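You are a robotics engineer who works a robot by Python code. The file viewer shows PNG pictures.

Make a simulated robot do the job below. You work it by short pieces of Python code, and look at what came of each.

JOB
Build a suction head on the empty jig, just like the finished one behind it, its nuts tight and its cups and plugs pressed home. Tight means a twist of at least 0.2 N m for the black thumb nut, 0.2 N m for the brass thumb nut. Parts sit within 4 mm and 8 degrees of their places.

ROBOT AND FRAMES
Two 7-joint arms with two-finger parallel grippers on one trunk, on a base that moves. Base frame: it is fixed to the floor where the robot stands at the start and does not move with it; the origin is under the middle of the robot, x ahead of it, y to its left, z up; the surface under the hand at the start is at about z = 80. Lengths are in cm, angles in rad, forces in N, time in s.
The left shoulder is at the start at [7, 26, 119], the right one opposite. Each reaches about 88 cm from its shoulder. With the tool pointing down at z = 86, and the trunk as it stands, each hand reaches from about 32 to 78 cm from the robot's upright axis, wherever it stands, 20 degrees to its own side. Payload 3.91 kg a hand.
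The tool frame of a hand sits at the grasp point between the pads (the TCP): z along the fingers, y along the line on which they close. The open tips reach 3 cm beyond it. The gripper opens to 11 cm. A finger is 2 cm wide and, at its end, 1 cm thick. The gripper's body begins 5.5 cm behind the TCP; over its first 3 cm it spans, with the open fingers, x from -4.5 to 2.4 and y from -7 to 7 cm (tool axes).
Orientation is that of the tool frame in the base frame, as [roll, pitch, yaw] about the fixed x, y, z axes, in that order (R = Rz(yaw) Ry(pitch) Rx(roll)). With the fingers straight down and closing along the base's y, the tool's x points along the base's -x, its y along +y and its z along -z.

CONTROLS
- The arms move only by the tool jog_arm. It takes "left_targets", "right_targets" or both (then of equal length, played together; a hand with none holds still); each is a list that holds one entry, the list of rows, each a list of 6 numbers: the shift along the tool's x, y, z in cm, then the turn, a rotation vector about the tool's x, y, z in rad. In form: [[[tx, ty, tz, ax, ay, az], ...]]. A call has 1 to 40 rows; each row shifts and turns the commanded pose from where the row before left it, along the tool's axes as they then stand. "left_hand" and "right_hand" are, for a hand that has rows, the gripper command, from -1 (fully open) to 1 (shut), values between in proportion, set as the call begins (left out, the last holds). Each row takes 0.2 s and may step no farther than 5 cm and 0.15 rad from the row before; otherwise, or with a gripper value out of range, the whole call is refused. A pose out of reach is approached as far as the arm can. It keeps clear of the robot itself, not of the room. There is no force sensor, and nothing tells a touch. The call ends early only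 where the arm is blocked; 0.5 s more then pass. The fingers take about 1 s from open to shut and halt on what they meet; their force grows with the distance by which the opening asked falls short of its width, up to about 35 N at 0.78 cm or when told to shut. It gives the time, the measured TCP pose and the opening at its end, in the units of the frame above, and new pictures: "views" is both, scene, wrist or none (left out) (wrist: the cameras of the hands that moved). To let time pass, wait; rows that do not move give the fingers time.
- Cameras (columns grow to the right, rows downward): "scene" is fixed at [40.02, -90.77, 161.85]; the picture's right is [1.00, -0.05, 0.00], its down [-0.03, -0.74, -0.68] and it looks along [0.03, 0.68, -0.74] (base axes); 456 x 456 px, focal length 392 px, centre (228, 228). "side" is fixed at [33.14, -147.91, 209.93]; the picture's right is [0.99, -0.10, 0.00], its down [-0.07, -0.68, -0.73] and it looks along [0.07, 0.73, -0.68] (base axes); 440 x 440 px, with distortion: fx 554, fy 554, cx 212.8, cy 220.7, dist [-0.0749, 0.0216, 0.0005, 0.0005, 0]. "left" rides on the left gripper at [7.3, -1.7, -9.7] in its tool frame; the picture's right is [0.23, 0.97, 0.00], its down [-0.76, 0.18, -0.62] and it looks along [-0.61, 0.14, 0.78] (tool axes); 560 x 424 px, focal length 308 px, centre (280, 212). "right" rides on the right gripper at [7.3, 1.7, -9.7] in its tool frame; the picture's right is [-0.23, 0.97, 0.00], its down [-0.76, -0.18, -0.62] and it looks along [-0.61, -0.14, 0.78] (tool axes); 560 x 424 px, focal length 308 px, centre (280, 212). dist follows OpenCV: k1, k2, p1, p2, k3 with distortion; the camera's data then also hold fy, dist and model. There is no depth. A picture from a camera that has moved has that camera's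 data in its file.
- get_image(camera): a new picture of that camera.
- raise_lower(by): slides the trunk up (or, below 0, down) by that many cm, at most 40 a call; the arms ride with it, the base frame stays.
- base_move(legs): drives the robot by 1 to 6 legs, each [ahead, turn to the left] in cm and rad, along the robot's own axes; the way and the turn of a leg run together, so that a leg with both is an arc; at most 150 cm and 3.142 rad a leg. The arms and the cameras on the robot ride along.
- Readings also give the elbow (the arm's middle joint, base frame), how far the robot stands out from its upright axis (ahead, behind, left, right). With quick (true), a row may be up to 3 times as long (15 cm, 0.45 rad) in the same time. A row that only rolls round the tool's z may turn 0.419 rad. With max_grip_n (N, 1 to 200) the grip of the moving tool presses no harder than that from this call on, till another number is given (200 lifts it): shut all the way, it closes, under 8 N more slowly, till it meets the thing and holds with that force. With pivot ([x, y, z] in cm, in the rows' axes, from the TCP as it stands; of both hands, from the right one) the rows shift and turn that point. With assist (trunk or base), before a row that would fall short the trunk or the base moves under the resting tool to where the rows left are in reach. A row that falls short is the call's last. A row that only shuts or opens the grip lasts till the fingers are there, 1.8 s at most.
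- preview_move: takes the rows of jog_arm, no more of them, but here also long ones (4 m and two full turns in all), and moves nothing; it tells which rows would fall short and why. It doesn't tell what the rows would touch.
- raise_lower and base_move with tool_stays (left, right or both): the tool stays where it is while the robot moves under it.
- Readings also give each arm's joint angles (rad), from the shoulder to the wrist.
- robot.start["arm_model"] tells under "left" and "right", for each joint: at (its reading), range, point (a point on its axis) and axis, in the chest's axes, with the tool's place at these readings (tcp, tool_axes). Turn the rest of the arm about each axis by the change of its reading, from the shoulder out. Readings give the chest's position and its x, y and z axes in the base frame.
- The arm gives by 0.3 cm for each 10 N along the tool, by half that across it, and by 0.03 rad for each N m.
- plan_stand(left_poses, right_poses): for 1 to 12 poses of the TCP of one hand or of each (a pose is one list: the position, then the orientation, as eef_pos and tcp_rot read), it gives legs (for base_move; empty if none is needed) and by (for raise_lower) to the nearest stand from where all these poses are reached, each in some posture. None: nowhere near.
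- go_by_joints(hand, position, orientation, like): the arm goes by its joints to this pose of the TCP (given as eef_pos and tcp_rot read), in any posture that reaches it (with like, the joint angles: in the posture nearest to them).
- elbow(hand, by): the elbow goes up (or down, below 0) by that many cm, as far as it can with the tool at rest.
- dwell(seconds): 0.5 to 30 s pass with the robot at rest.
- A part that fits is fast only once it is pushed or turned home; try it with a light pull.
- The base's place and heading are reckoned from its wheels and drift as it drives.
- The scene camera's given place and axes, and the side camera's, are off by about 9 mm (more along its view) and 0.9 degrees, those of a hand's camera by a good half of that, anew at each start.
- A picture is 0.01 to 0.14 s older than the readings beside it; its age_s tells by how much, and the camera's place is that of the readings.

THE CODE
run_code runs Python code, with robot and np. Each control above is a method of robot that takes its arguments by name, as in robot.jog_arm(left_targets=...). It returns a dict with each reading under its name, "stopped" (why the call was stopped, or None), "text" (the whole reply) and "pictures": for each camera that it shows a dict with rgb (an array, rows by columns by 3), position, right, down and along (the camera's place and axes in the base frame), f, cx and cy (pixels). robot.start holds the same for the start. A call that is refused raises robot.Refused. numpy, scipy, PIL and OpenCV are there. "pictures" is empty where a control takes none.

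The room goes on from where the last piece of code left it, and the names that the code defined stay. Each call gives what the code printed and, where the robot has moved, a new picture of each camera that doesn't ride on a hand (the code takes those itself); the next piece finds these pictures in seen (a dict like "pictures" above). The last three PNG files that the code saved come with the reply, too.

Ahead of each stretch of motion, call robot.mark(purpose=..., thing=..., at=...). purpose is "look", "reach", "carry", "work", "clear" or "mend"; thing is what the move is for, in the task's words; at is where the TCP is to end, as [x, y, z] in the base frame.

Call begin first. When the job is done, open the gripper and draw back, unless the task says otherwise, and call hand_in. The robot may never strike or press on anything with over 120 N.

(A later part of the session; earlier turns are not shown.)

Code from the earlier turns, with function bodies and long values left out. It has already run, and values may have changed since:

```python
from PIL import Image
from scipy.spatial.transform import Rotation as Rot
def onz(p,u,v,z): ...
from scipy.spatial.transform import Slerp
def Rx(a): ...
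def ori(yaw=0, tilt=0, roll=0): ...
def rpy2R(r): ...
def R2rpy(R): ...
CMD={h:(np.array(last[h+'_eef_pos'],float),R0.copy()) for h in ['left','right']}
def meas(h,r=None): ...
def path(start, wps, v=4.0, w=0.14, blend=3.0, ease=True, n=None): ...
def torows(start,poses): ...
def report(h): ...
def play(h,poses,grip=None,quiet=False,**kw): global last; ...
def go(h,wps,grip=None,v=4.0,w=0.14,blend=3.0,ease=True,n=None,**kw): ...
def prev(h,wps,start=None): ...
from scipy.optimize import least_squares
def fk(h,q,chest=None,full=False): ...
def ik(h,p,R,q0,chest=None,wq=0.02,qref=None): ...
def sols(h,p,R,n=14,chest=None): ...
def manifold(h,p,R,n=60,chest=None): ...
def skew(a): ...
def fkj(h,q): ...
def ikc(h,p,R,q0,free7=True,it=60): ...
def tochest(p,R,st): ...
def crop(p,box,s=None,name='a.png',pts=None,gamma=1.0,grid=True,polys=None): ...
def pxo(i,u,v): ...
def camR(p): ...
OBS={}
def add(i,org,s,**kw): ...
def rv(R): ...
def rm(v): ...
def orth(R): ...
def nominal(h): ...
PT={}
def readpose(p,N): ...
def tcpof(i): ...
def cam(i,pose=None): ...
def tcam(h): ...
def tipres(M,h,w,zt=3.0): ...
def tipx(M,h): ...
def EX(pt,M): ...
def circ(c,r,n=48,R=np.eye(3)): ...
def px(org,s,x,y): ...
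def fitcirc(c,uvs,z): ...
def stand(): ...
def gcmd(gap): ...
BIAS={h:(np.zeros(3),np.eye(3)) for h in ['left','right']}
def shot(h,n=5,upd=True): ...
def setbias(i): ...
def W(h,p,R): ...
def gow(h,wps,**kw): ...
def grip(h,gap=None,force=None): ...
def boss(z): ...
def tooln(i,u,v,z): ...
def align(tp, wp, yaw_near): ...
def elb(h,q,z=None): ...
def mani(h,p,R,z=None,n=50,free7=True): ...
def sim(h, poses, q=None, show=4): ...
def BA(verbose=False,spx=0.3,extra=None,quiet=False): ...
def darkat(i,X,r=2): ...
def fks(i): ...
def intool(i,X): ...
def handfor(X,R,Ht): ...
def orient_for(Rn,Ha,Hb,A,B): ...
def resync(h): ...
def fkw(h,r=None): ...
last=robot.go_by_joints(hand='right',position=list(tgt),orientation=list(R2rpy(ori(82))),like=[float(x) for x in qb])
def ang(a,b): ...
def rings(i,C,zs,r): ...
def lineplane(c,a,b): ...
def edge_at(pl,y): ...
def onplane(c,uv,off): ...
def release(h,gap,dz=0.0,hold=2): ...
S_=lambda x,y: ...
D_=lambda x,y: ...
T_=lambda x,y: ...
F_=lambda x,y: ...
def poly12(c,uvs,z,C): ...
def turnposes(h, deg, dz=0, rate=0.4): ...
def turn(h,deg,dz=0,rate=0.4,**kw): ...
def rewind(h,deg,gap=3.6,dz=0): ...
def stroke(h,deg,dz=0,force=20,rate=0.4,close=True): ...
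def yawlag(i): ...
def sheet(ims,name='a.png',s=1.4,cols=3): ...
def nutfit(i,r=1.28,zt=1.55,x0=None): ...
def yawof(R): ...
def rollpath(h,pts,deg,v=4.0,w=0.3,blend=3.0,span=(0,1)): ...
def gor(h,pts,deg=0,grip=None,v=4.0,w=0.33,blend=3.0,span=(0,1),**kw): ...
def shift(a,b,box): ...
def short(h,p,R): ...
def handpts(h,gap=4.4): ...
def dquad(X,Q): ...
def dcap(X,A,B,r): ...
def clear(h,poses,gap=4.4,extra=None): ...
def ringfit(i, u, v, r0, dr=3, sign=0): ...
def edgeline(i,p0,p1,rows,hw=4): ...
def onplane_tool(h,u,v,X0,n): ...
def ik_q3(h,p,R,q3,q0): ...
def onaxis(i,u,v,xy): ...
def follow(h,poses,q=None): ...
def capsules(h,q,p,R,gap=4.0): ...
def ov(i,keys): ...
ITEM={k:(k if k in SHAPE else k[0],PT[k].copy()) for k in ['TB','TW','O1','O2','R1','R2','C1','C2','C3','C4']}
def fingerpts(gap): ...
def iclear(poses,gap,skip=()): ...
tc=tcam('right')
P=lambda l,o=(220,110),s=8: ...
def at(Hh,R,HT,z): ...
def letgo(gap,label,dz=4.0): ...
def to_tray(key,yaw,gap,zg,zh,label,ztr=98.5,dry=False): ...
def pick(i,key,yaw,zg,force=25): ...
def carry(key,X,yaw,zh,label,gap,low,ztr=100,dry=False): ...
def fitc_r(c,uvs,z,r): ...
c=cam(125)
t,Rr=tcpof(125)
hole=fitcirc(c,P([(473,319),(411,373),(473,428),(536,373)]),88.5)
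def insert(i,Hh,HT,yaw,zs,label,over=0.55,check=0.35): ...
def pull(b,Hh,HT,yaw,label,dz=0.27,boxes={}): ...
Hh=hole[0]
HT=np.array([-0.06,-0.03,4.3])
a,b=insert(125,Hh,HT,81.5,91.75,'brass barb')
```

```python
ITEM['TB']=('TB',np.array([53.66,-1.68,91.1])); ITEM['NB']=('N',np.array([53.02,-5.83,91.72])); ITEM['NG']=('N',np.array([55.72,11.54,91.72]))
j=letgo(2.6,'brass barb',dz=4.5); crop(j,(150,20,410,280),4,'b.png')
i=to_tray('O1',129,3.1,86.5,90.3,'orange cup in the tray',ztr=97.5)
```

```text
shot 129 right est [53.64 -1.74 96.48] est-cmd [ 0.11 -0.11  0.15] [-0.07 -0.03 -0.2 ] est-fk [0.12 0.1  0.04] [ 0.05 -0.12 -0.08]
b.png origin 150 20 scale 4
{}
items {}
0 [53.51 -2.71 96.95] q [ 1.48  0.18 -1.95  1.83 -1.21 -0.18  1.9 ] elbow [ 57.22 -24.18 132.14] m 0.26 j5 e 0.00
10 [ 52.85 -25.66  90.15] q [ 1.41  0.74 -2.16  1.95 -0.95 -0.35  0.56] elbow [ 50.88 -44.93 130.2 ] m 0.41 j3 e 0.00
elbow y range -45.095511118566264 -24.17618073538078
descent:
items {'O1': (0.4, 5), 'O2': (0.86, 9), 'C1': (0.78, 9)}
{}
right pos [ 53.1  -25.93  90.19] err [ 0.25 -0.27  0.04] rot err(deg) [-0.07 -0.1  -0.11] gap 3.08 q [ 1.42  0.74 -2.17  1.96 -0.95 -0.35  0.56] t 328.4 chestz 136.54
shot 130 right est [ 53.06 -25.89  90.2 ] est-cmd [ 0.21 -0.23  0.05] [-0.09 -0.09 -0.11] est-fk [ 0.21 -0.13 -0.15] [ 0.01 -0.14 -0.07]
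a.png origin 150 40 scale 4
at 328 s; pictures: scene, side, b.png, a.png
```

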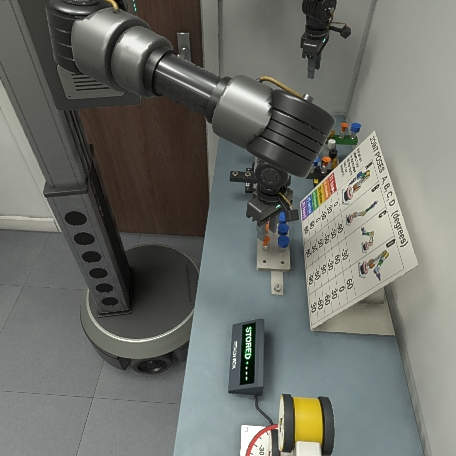

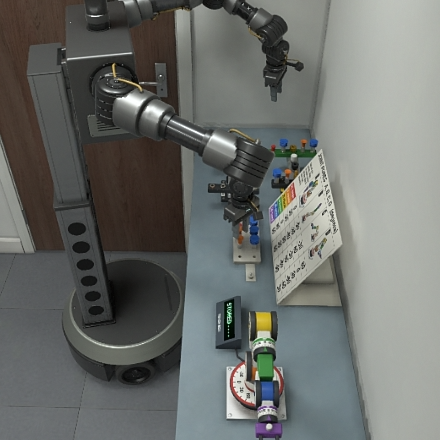

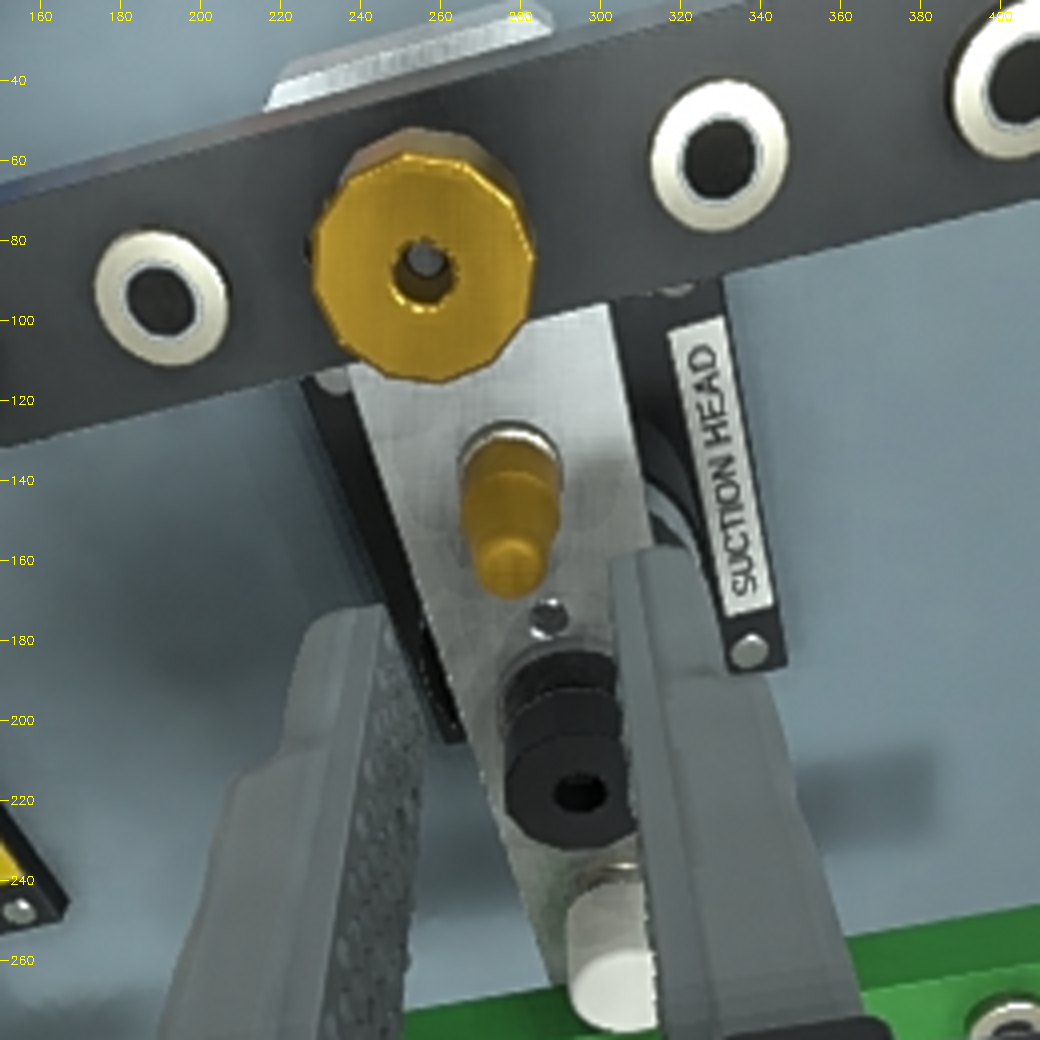

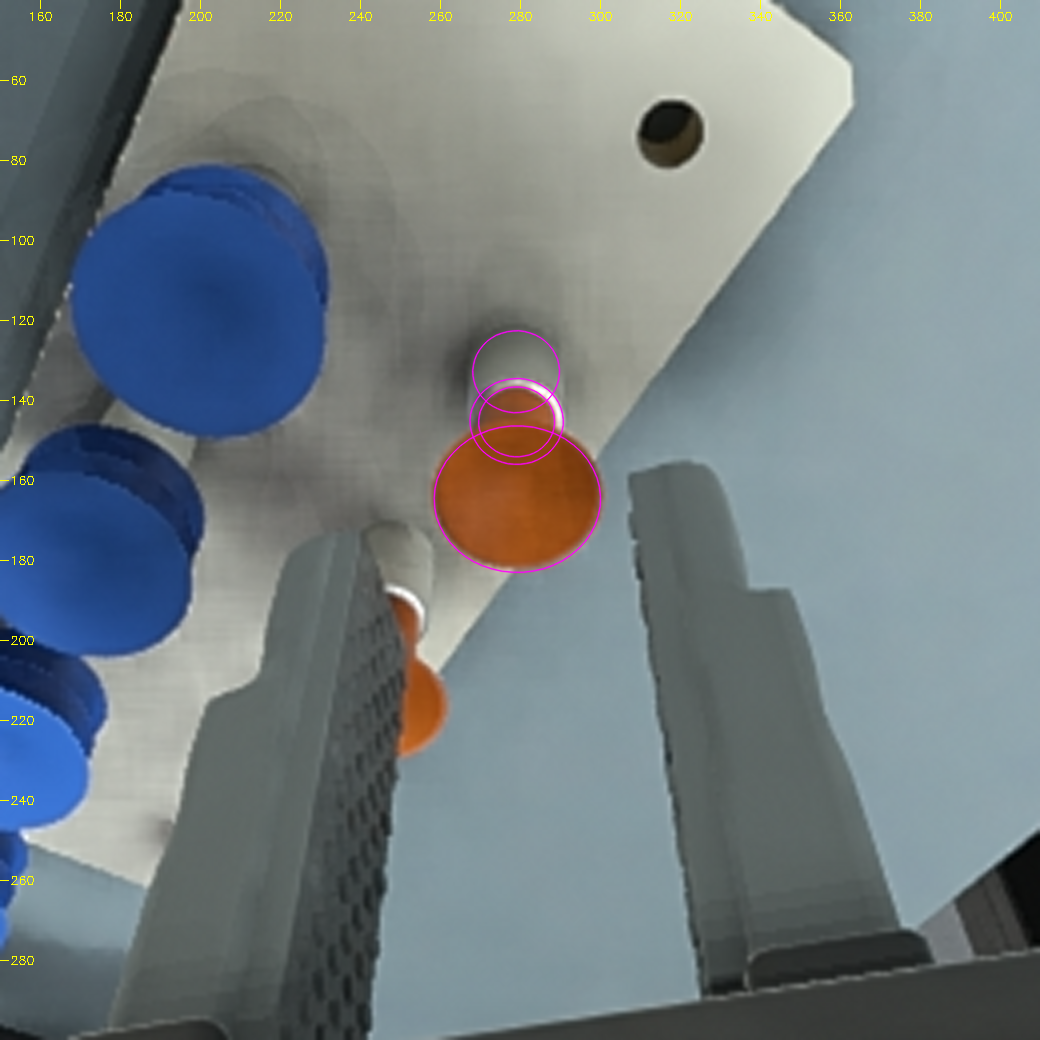

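```python
add(130,(150,40),4,O1=(518,495),C1=(198,315)); add(129,(150,20),4,J2=(749,651),S1=(17,911)); BA(['O1'],quiet=True)
j,HO=pick(130,'O1',129,86.5)
```

```text
rms px 2.70
 big 101 KP2 [-0.05  0.96]
 big 102 KP2 [-0.    1.04]
 big 129 J2 [0.82 1.22]
 big 129 S1 [-44.47 -63.03]
O1 [ 52.99 -25.86  85.42] +- [0.02 0.02 0.03]
right pos [ 52.94 -26.04  86.57] err [ 0.13 -0.31  0.15] rot err(deg) [-0.23 -0.09  0.31] gap 3.08 q [ 1.33  0.72 -2.17  1.86 -0.87 -0.37  0.48] t 329.8 chestz 136.53
right pos [ 52.99 -26.05  86.62] err [ 0.18 -0.32  0.2 ] rot err(deg) [-0.19 -0.06  0.31] gap 2.07 q [ 1.34  0.72 -2.17  1.86 -0.88 -0.37  0.48] t 331.1 chestz 136.53
shot 131 right est [ 53.   -26.07  86.65] est-cmd [ 0.2  -0.35  0.23] [-0.15 -0.01  0.31] est-fk [ 0.17 -0.15  0.01] [-0.02  0.   -0.03]
top in tool [-0.17 -0.13  1.22]
g.png origin 220 110 scale 8
at 331 s; pictures: scene, side, g.png
```

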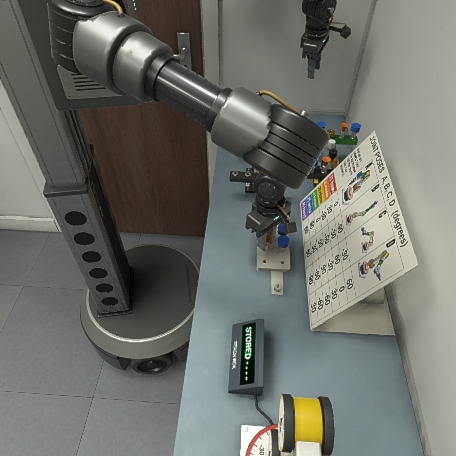

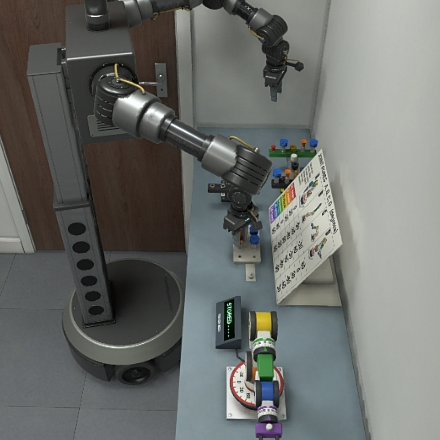

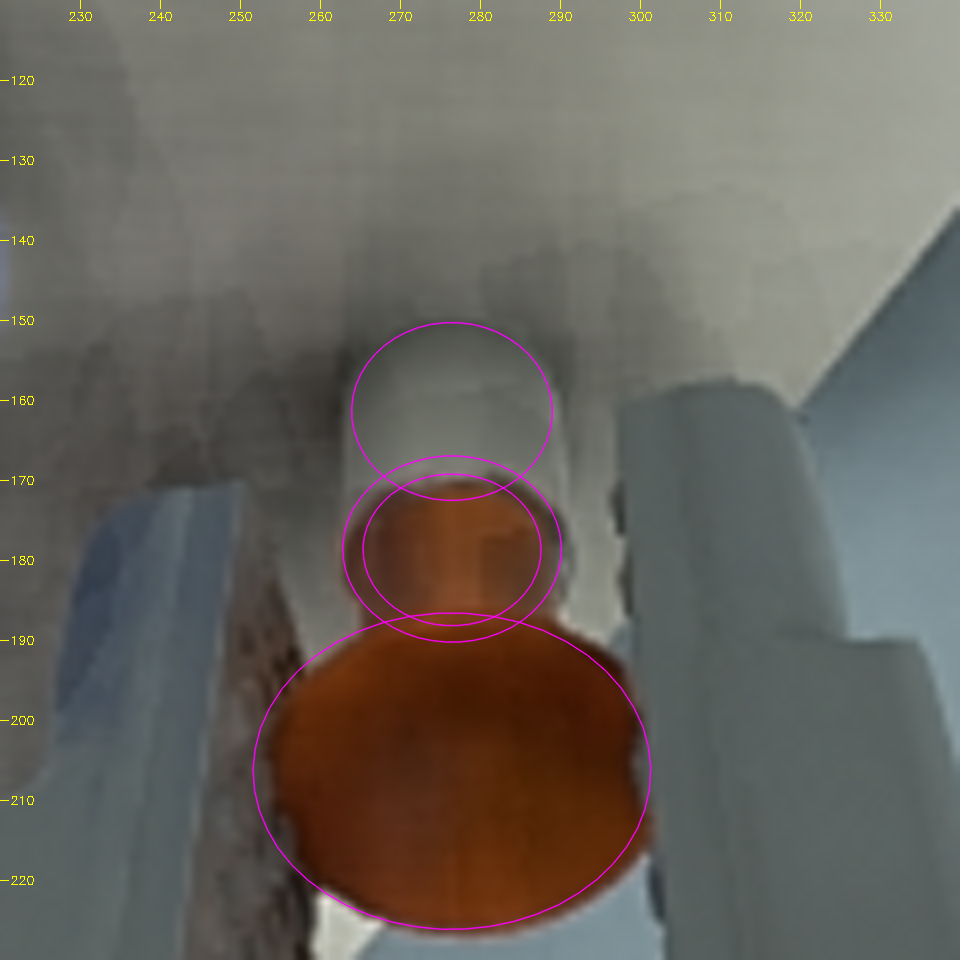

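```python
del OBS[(129,'S1')]; BA(quiet=True); HO=intool(131,PT['O1']); print(HO)
i=carry('O1',(49.43,-5.27),129,97.8,'orange cup to the black bar',2.1,6.5,ztr=100)
```

```text
rms px 0.17
 big 101 KP2 [-0.07  0.99]
 big 102 KP2 [-0.    1.05]
[-0.17 -0.13  1.23]
{}
items {}
0 [ 52.81 -25.73  86.92] q [ 1.34  0.72 -2.17  1.87 -0.88 -0.37  0.49] elbow [ 50.76 -44.32 128.02] m 0.40 j3 e 0.00
13 [49.35 -5.22 97.77] q [ 1.53  0.2  -2.02  2.04 -1.17 -0.24  1.23] elbow [ 57.38 -25.08 133.77] m 0.29 j5 e 0.00
elbow y range -45.465174513107534 -25.076851921674706
held part (9, 'C1')
right pos [49.42 -5.23 97.95] err [ 0.07 -0.01  0.18] rot err(deg) [-0.1   0.03  0.41] gap 2.07 q [ 1.57  0.2  -2.02  2.07 -1.17 -0.21  1.25] t 334.4 chestz 135.38
shot 132 right est [49.4  -5.32 97.97] est-cmd [ 0.05 -0.1   0.2 ] [-0.09  0.08  0.39] est-fk [0.12 0.01 0.07] [0.03 0.03 0.02]
a.png origin 150 20 scale 4
b.png origin 220 110 scale 8
at 334 s; pictures: scene, side, a.png, b.png
```

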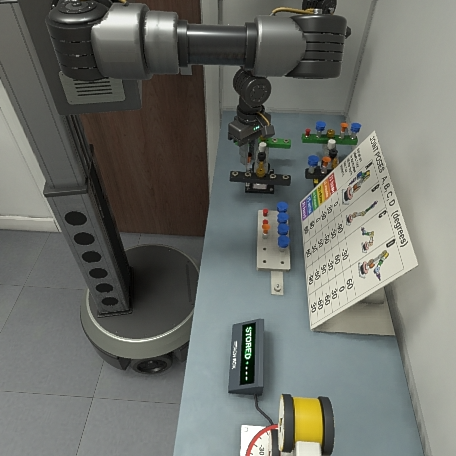

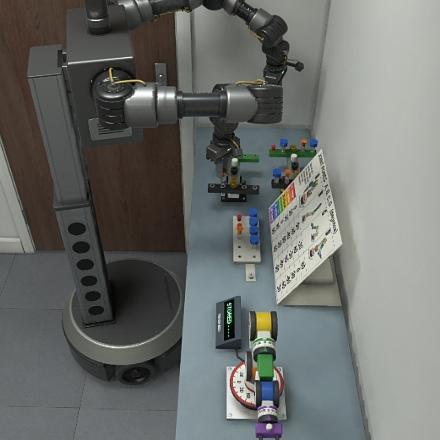

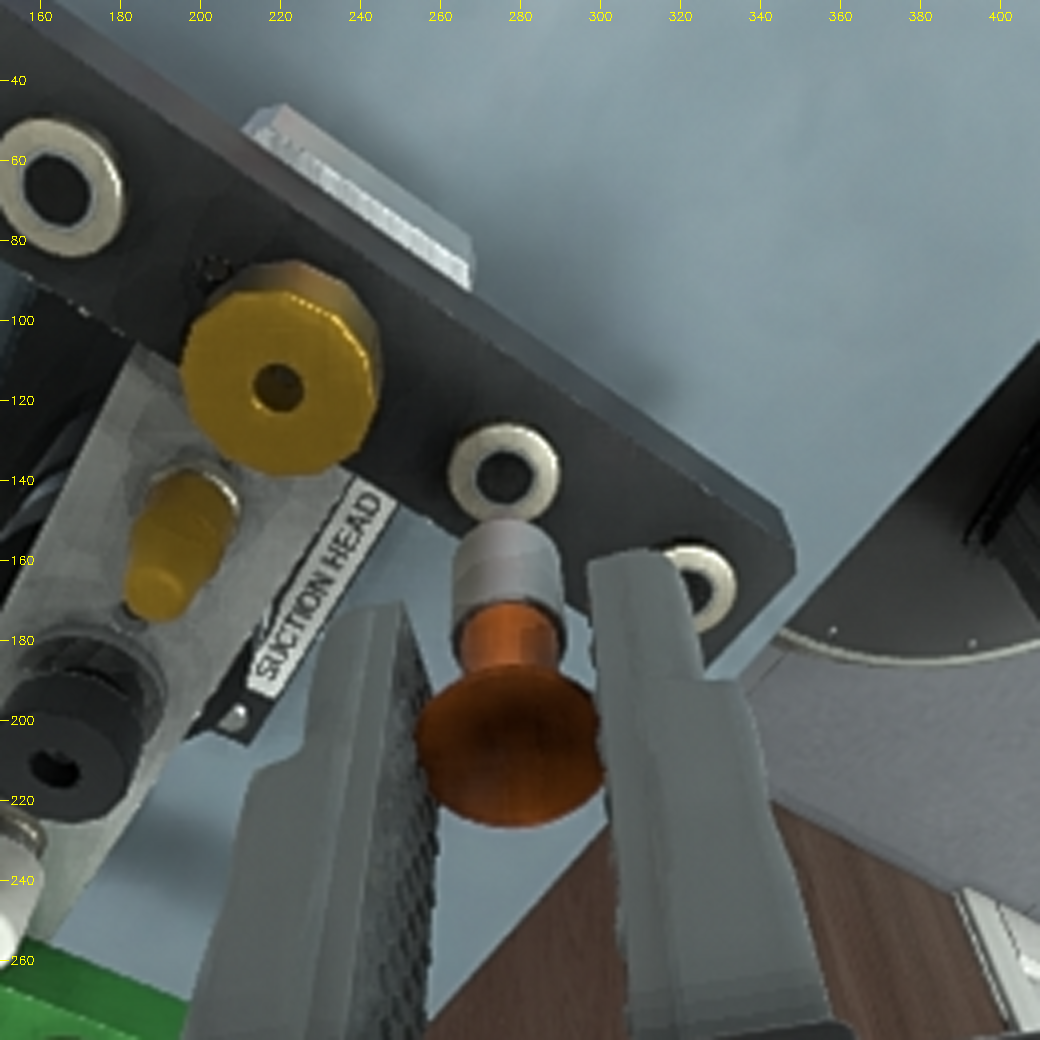

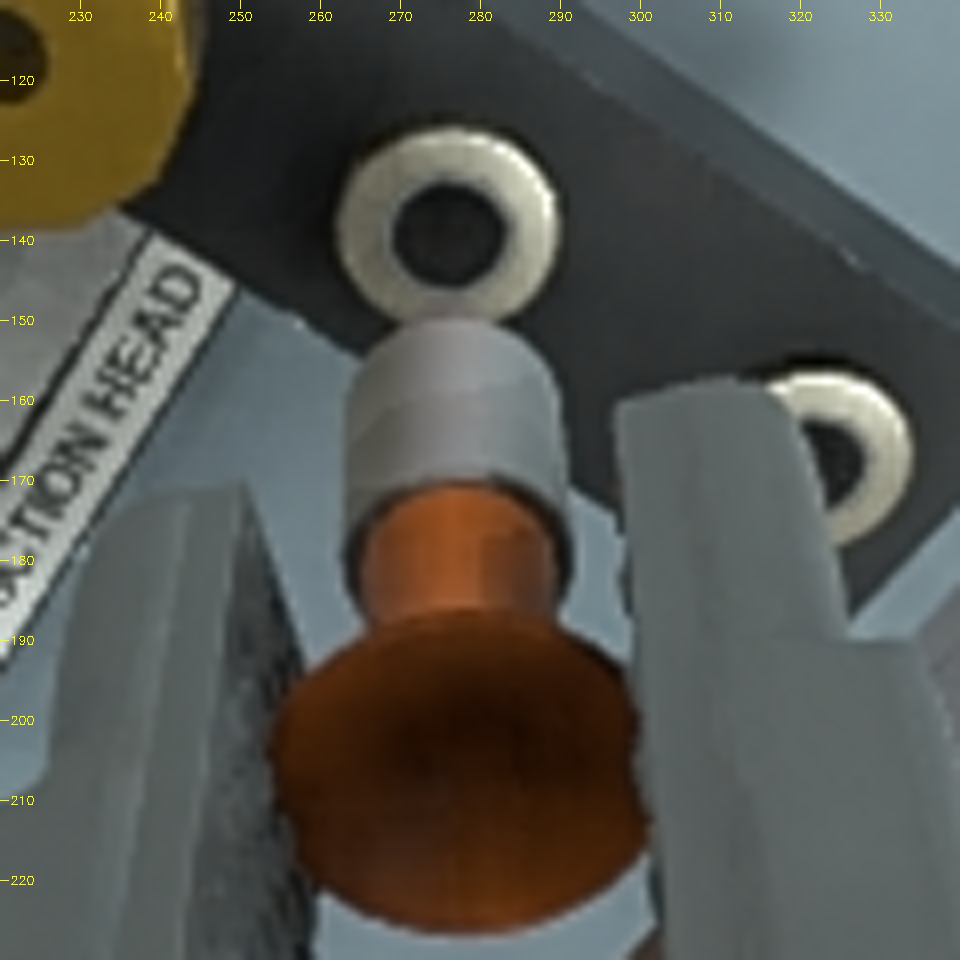

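```python
add(132,(150,20),4,J2=(233,717)); BA(quiet=True); c=cam(132); t,Rr=tcpof(132); print(t)
print('top',fitcirc(tc,P([(465,936),(360,915),(580,912),(465,611),(330,650),(600,655)]),1.23))
print('base',fitc_r(tc,P([(452,319),(390,337),(515,337),(355,378),(550,378)]),5.43,0.74))
print('stem',fitc_r(tc,P([(452,293),(412,308),(493,308)]),6.4,0.4))
hole=fitcirc(c,P([(448,183),(392,236),(448,288),(505,236)]),90.03); print('hole',hole)
print('NB',onz(c,*px((150,20),4,278,388),91.72),'KP3',onz(c,*px((150,20),4,57,191),90.03))
```

```text
rms px 0.17
 big 101 KP2 [-0.06  0.99]
 big 102 KP2 [-0.    1.03]
[49.46 -5.34 97.95]
top (array([-0.2 , -0.06,  1.23]), np.float64(1.1548966654762953), np.float64(0.01850745825187272))
base (array([-0.18, -0.13,  5.43]), np.float64(0.006))
stem (array([-0.12, -0.12,  6.4 ]), np.float64(0.004))
hole (array([49.55, -5.28, 90.03]), np.float64(0.43561026865425195), np.float64(0.0005847107864337397))
NB [53.15 -5.81 91.72] KP3 [56.7  -6.34 90.03]
at 334 s; pictures: none, as the robot has not moved
```

```python
Hh=hole[0]; HT=np.array([-0.16,-0.13,6.45])
a,b=insert(132,Hh,HT,129,95.45,'orange cup')
if b: k=pull(b,Hh,HT,129,'orange cup',boxes=dict(nut=(185,105,245,165),KP3=(130,55,175,100)))
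```

```text
right pos [49.48 -5.53 95.78] err [ 0.04 -0.16  0.16] rot err(deg) [-0.12  0.17  0.27] gap 2.07 q [ 1.52  0.2  -2.04  2.03 -1.15 -0.25  1.22] t 336.6 chestz 135.38
shot 133 right est [49.48 -5.53 95.85] est-cmd [ 0.04 -0.16  0.23] [-0.12  0.1   0.31] est-fk [ 0.13 -0.03  0.05] [ 0.01 -0.11 -0.08]
entry error 0.05
right pos [49.48 -5.68 95.22] err [ 0.04 -0.31  0.5 ] rot err(deg) [-0.19  0.26  0.33] gap 2.07 q [ 1.51  0.2  -2.05  2.01 -1.15 -0.25  1.2 ] t 337.7 chestz 135.33
shot 134 right est [49.5  -5.65 95.2 ] est-cmd [ 0.06 -0.28  0.48] [-0.2   0.26  0.36] est-fk [ 0.08 -0.09  0.06] [ 0.08 -0.09 -0.04]
stop at 95.2 expected 95.45 force N 10
a.png origin 150 20 scale 4
right pos [49.58 -5.44 95.28] err [ 0.14 -0.07 -0.01] rot err(deg) [-0.58  0.39  0.38] gap 2.09 q [ 1.51  0.2  -2.04  2.02 -1.15 -0.25  1.21] t 338.9 chestz 135.26
shot 135 right est [49.58 -5.44 95.29] est-cmd [ 0.14 -0.08 -0.  ] [-0.52  0.32  0.41] est-fk [0.18 0.05 0.01] [-0.06 -0.01  0.01]
rose 0.09
nut [ 0.22 -0.41]
KP3 [ 0.42 -0.57]
at 339 s; pictures: scene, side, a.png, b.png
```

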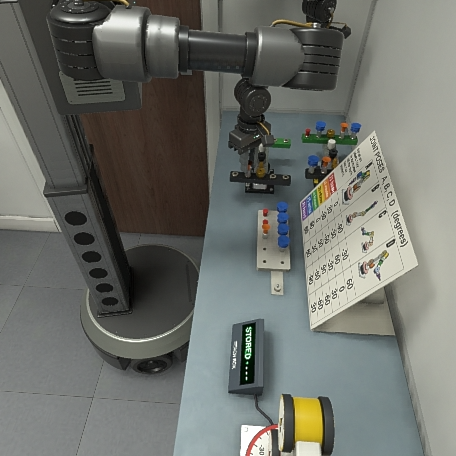

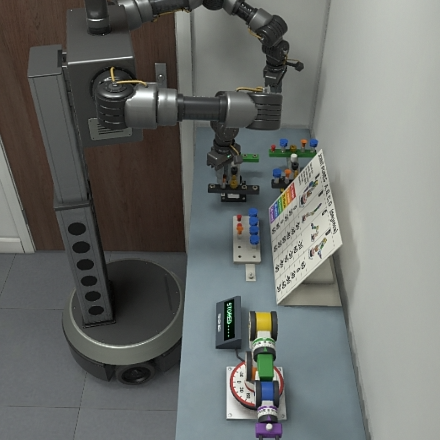

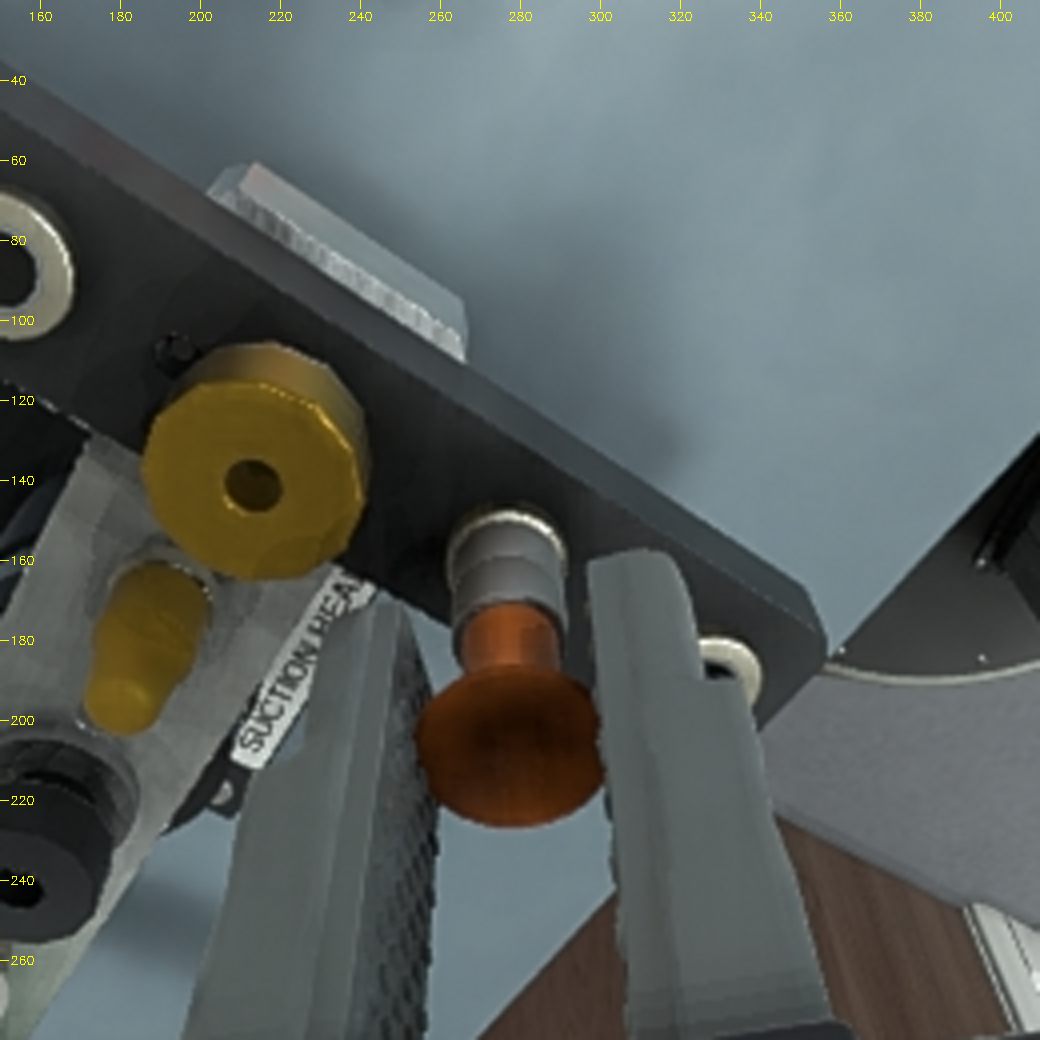

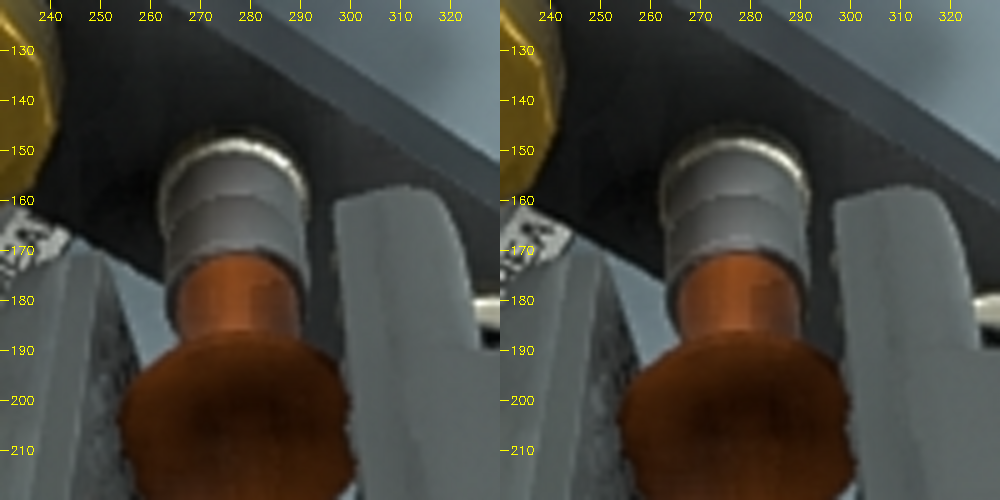

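```python
ring=fitcirc(cam(132),P([(448,126),(338,232),(560,230),(372,155),(527,155),(375,312),(525,310)]),89.95); print('ring rim',ring)
crop(134,(255,138,300,183),20,'a.png')
crop(132,(255,118,300,163),20,'b.png')
```

```text
ring rim (array([49.53, -5.26, 89.95]), np.float64(0.872660990896685), np.float64(0.012831639714576237))
a.png origin 255 138 scale 20
b.png origin 255 118 scale 20
at 339 s; pictures: a.png, b.png
```

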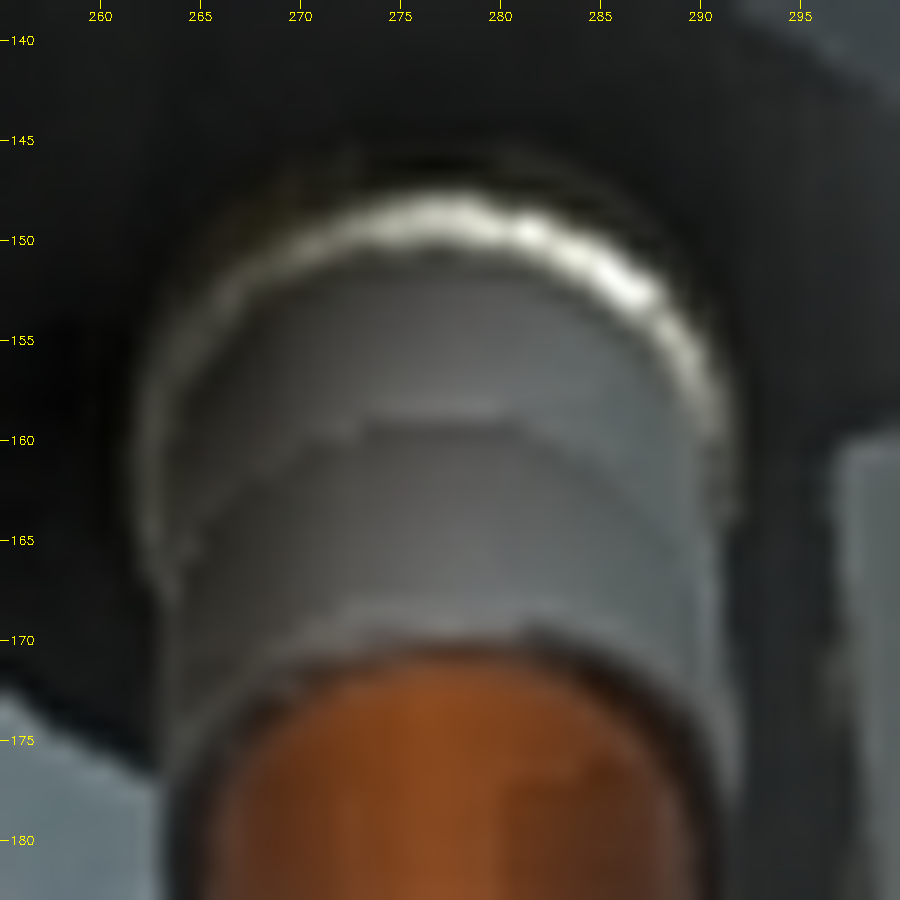

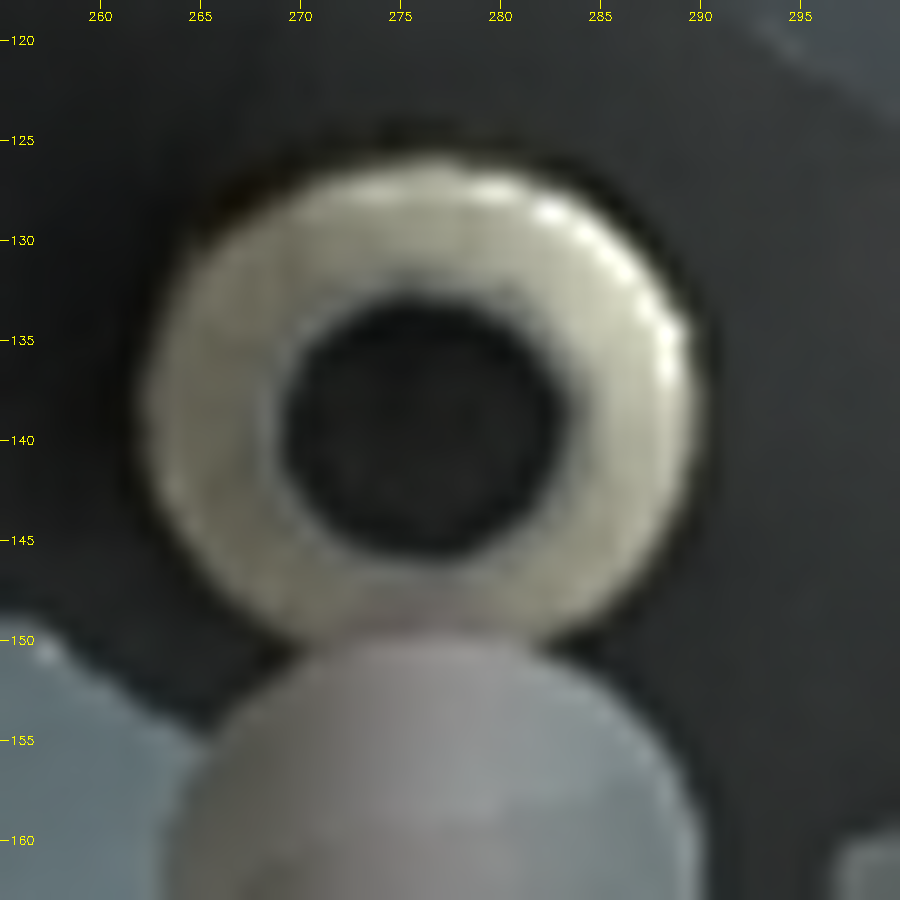

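```python
ITEM['O1']=('O',np.array([49.55,-5.28,94.2]))
j=letgo(3.1,'orange cup',dz=3.5); crop(j,(150,20,410,280),4,'b.png')
i=to_tray('O2',129,3.1,86.45,90.3,'second orange cup in the tray',ztr=99)
```

```text
shot 136 right est [49.49 -5.66 98.88] est-cmd [ 0.05 -0.29  0.09] [-0.41 -0.31  0.45] est-fk [ 0.03 -0.03  0.1 ] [ 0.   -0.05  0.05]
b.png origin 150 20 scale 4
{}
items {}
0 [49.71 -6.46 98.91] q [ 1.59  0.24 -2.    2.1  -1.19 -0.2   1.26] elbow [ 57.42 -26.6  134.62] m 0.28 j5 e 0.00
8 [ 53.32 -21.48  90.15] q [ 1.44  0.64 -2.13  1.96 -1.   -0.33  0.69] elbow [ 53.01 -41.35 129.35] m 0.43 j3 e 0.00
elbow y range -41.48636374872648 -26.59785225773753
descent:
items {'O2': (0.4, 5), 'R1': (1.27, 9), 'C2': (0.74, 9)}
{}
right pos [ 53.55 -21.74  90.4 ] err [ 0.23 -0.26  0.25] rot err(deg) [-0.24 -0.07  0.01] gap 3.11 q [ 1.41  0.64 -2.13  1.93 -0.99 -0.34  0.66] t 342.7 chestz 136.62
shot 137 right est [ 53.56 -21.75  90.36] est-cmd [ 0.24 -0.28  0.21] [-0.26 -0.07  0.06] est-fk [ 0.22  0.03 -0.03] [ 0.08 -0.1  -0.02]
a.png origin 150 40 scale 4
at 343 s; pictures: scene, side, b.png, a.png
```

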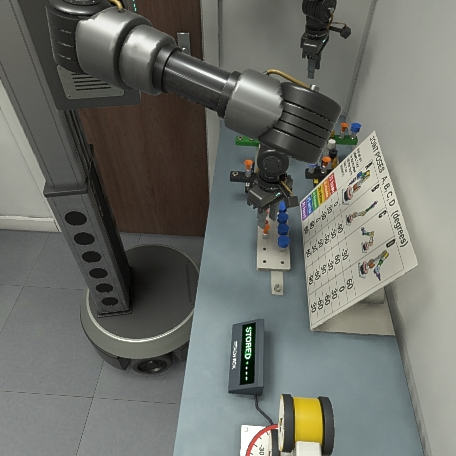

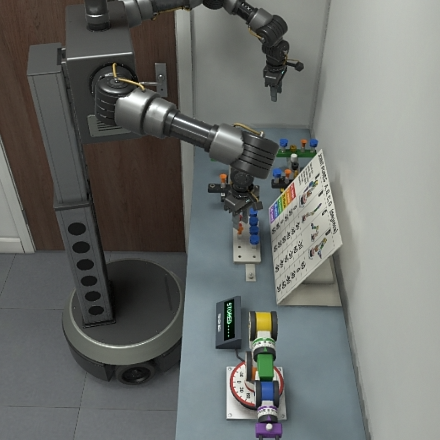

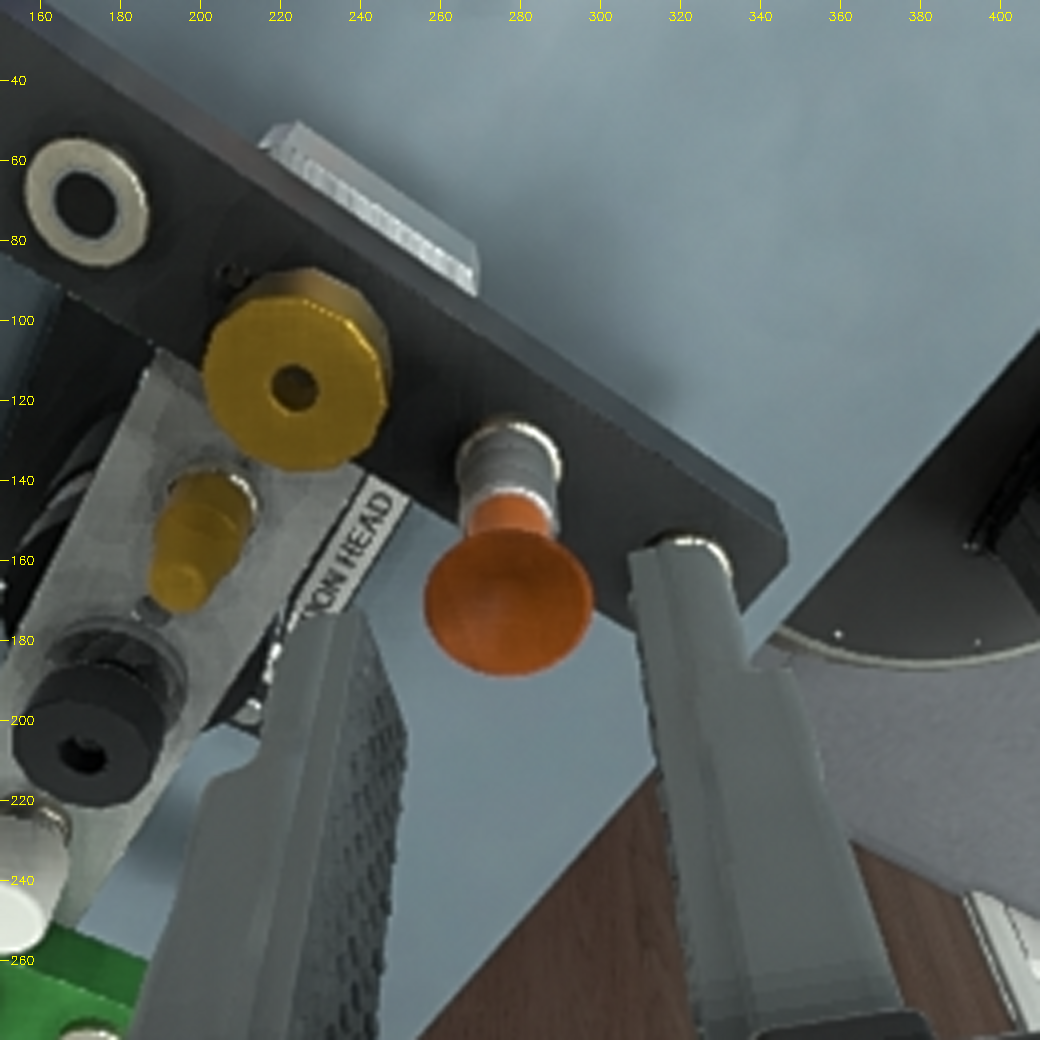

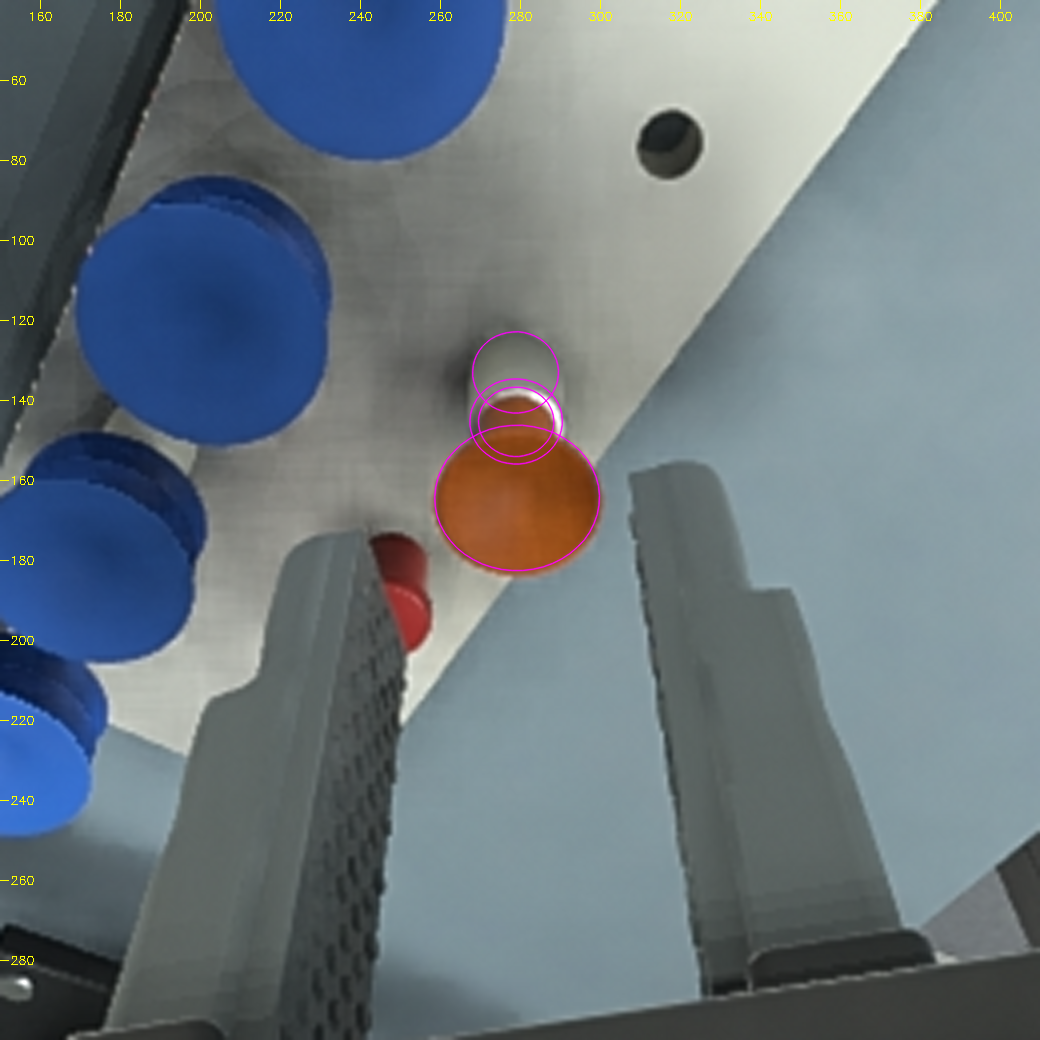

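```python
add(137,(150,40),4,O2=(518,503),C2=(203,324),S1=(16,988)); BA(['O2'],quiet=True)
j,HO=pick(137,'O2',129,86.45)
assert 1.9<last['right_finger_gap']<2.3
i=carry('O2',(59.2,10.97),135,97.8,'second orange cup to the green bar',2.1,6.5,ztr=100.3)
```

```text
rms px 4.02
 big 101 KP2 [-0.03  0.97]
 big 102 KP2 [-0.03  0.97]
 big 137 O2 [ 2.78 -0.35]
 big 137 C2 [-0.47 13.95]
 big 137 S1 [-114.53   -1.87]
O2 [ 53.48 -21.66  85.41] +- [0.02 0.02 0.03]
right pos [ 53.18 -21.7   86.36] err [ 0.13 -0.35  0.24] rot err(deg) [-0.31 -0.    0.3 ] gap 3.11 q [ 1.33  0.61 -2.16  1.83 -0.9  -0.37  0.4 ] t 344.1 chestz 136.62
right pos [ 53.14 -21.72  86.38] err [ 0.09 -0.37  0.26] rot err(deg) [-0.24  0.08  0.42] gap 2.14 q [ 1.33  0.61 -2.16  1.84 -0.9  -0.37  0.4 ] t 345.3 chestz 136.62
shot 138 right est [ 53.22 -21.59  86.35] est-cmd [ 0.17 -0.24  0.22] [-0.27  0.15  0.4 ] est-fk [ 0.09 -0.02 -0.05] [0.06 0.14 0.06]
top in tool [ 0.24 -0.11  0.94]
g.png origin 220 110 scale 8
{}
items {}
0 [ 53.05 -21.35  86.62] q [ 1.33  0.61 -2.16  1.84 -0.9  -0.37  0.41] elbow [ 52.67 -40.47 127.29] m 0.41 j3 e 0.00
16 [59.12 11.02 97.77] q [ 1.52 -0.2  -2.    1.23 -1.16  0.09  0.79] elbow [ 54.57 -10.26 133.47] m 0.20 j2 e 0.00
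elbow y range -41.40403723949931 -10.262780871829984
held part (np.float64(3.2313135047312205), 'O1')
right pos [59.16 10.88 97.93] err [ 0.04 -0.14  0.16] rot err(deg) [-0.31  0.06  0.31] gap 2.14 q [ 1.52 -0.2  -2.    1.24 -1.16  0.09  0.79] t 349.2 chestz 136.6
shot 139 right est [59.18 10.81 97.89] est-cmd [ 0.06 -0.21  0.12] [-0.31  0.12  0.36] est-fk [ 0.14 -0.06 -0.02] [ 0.07  0.09 -0.09]
a.png origin 150 20 scale 4
b.png origin 220 110 scale 8
at 349 s; pictures: scene, side, g.png, a.png, b.png
```

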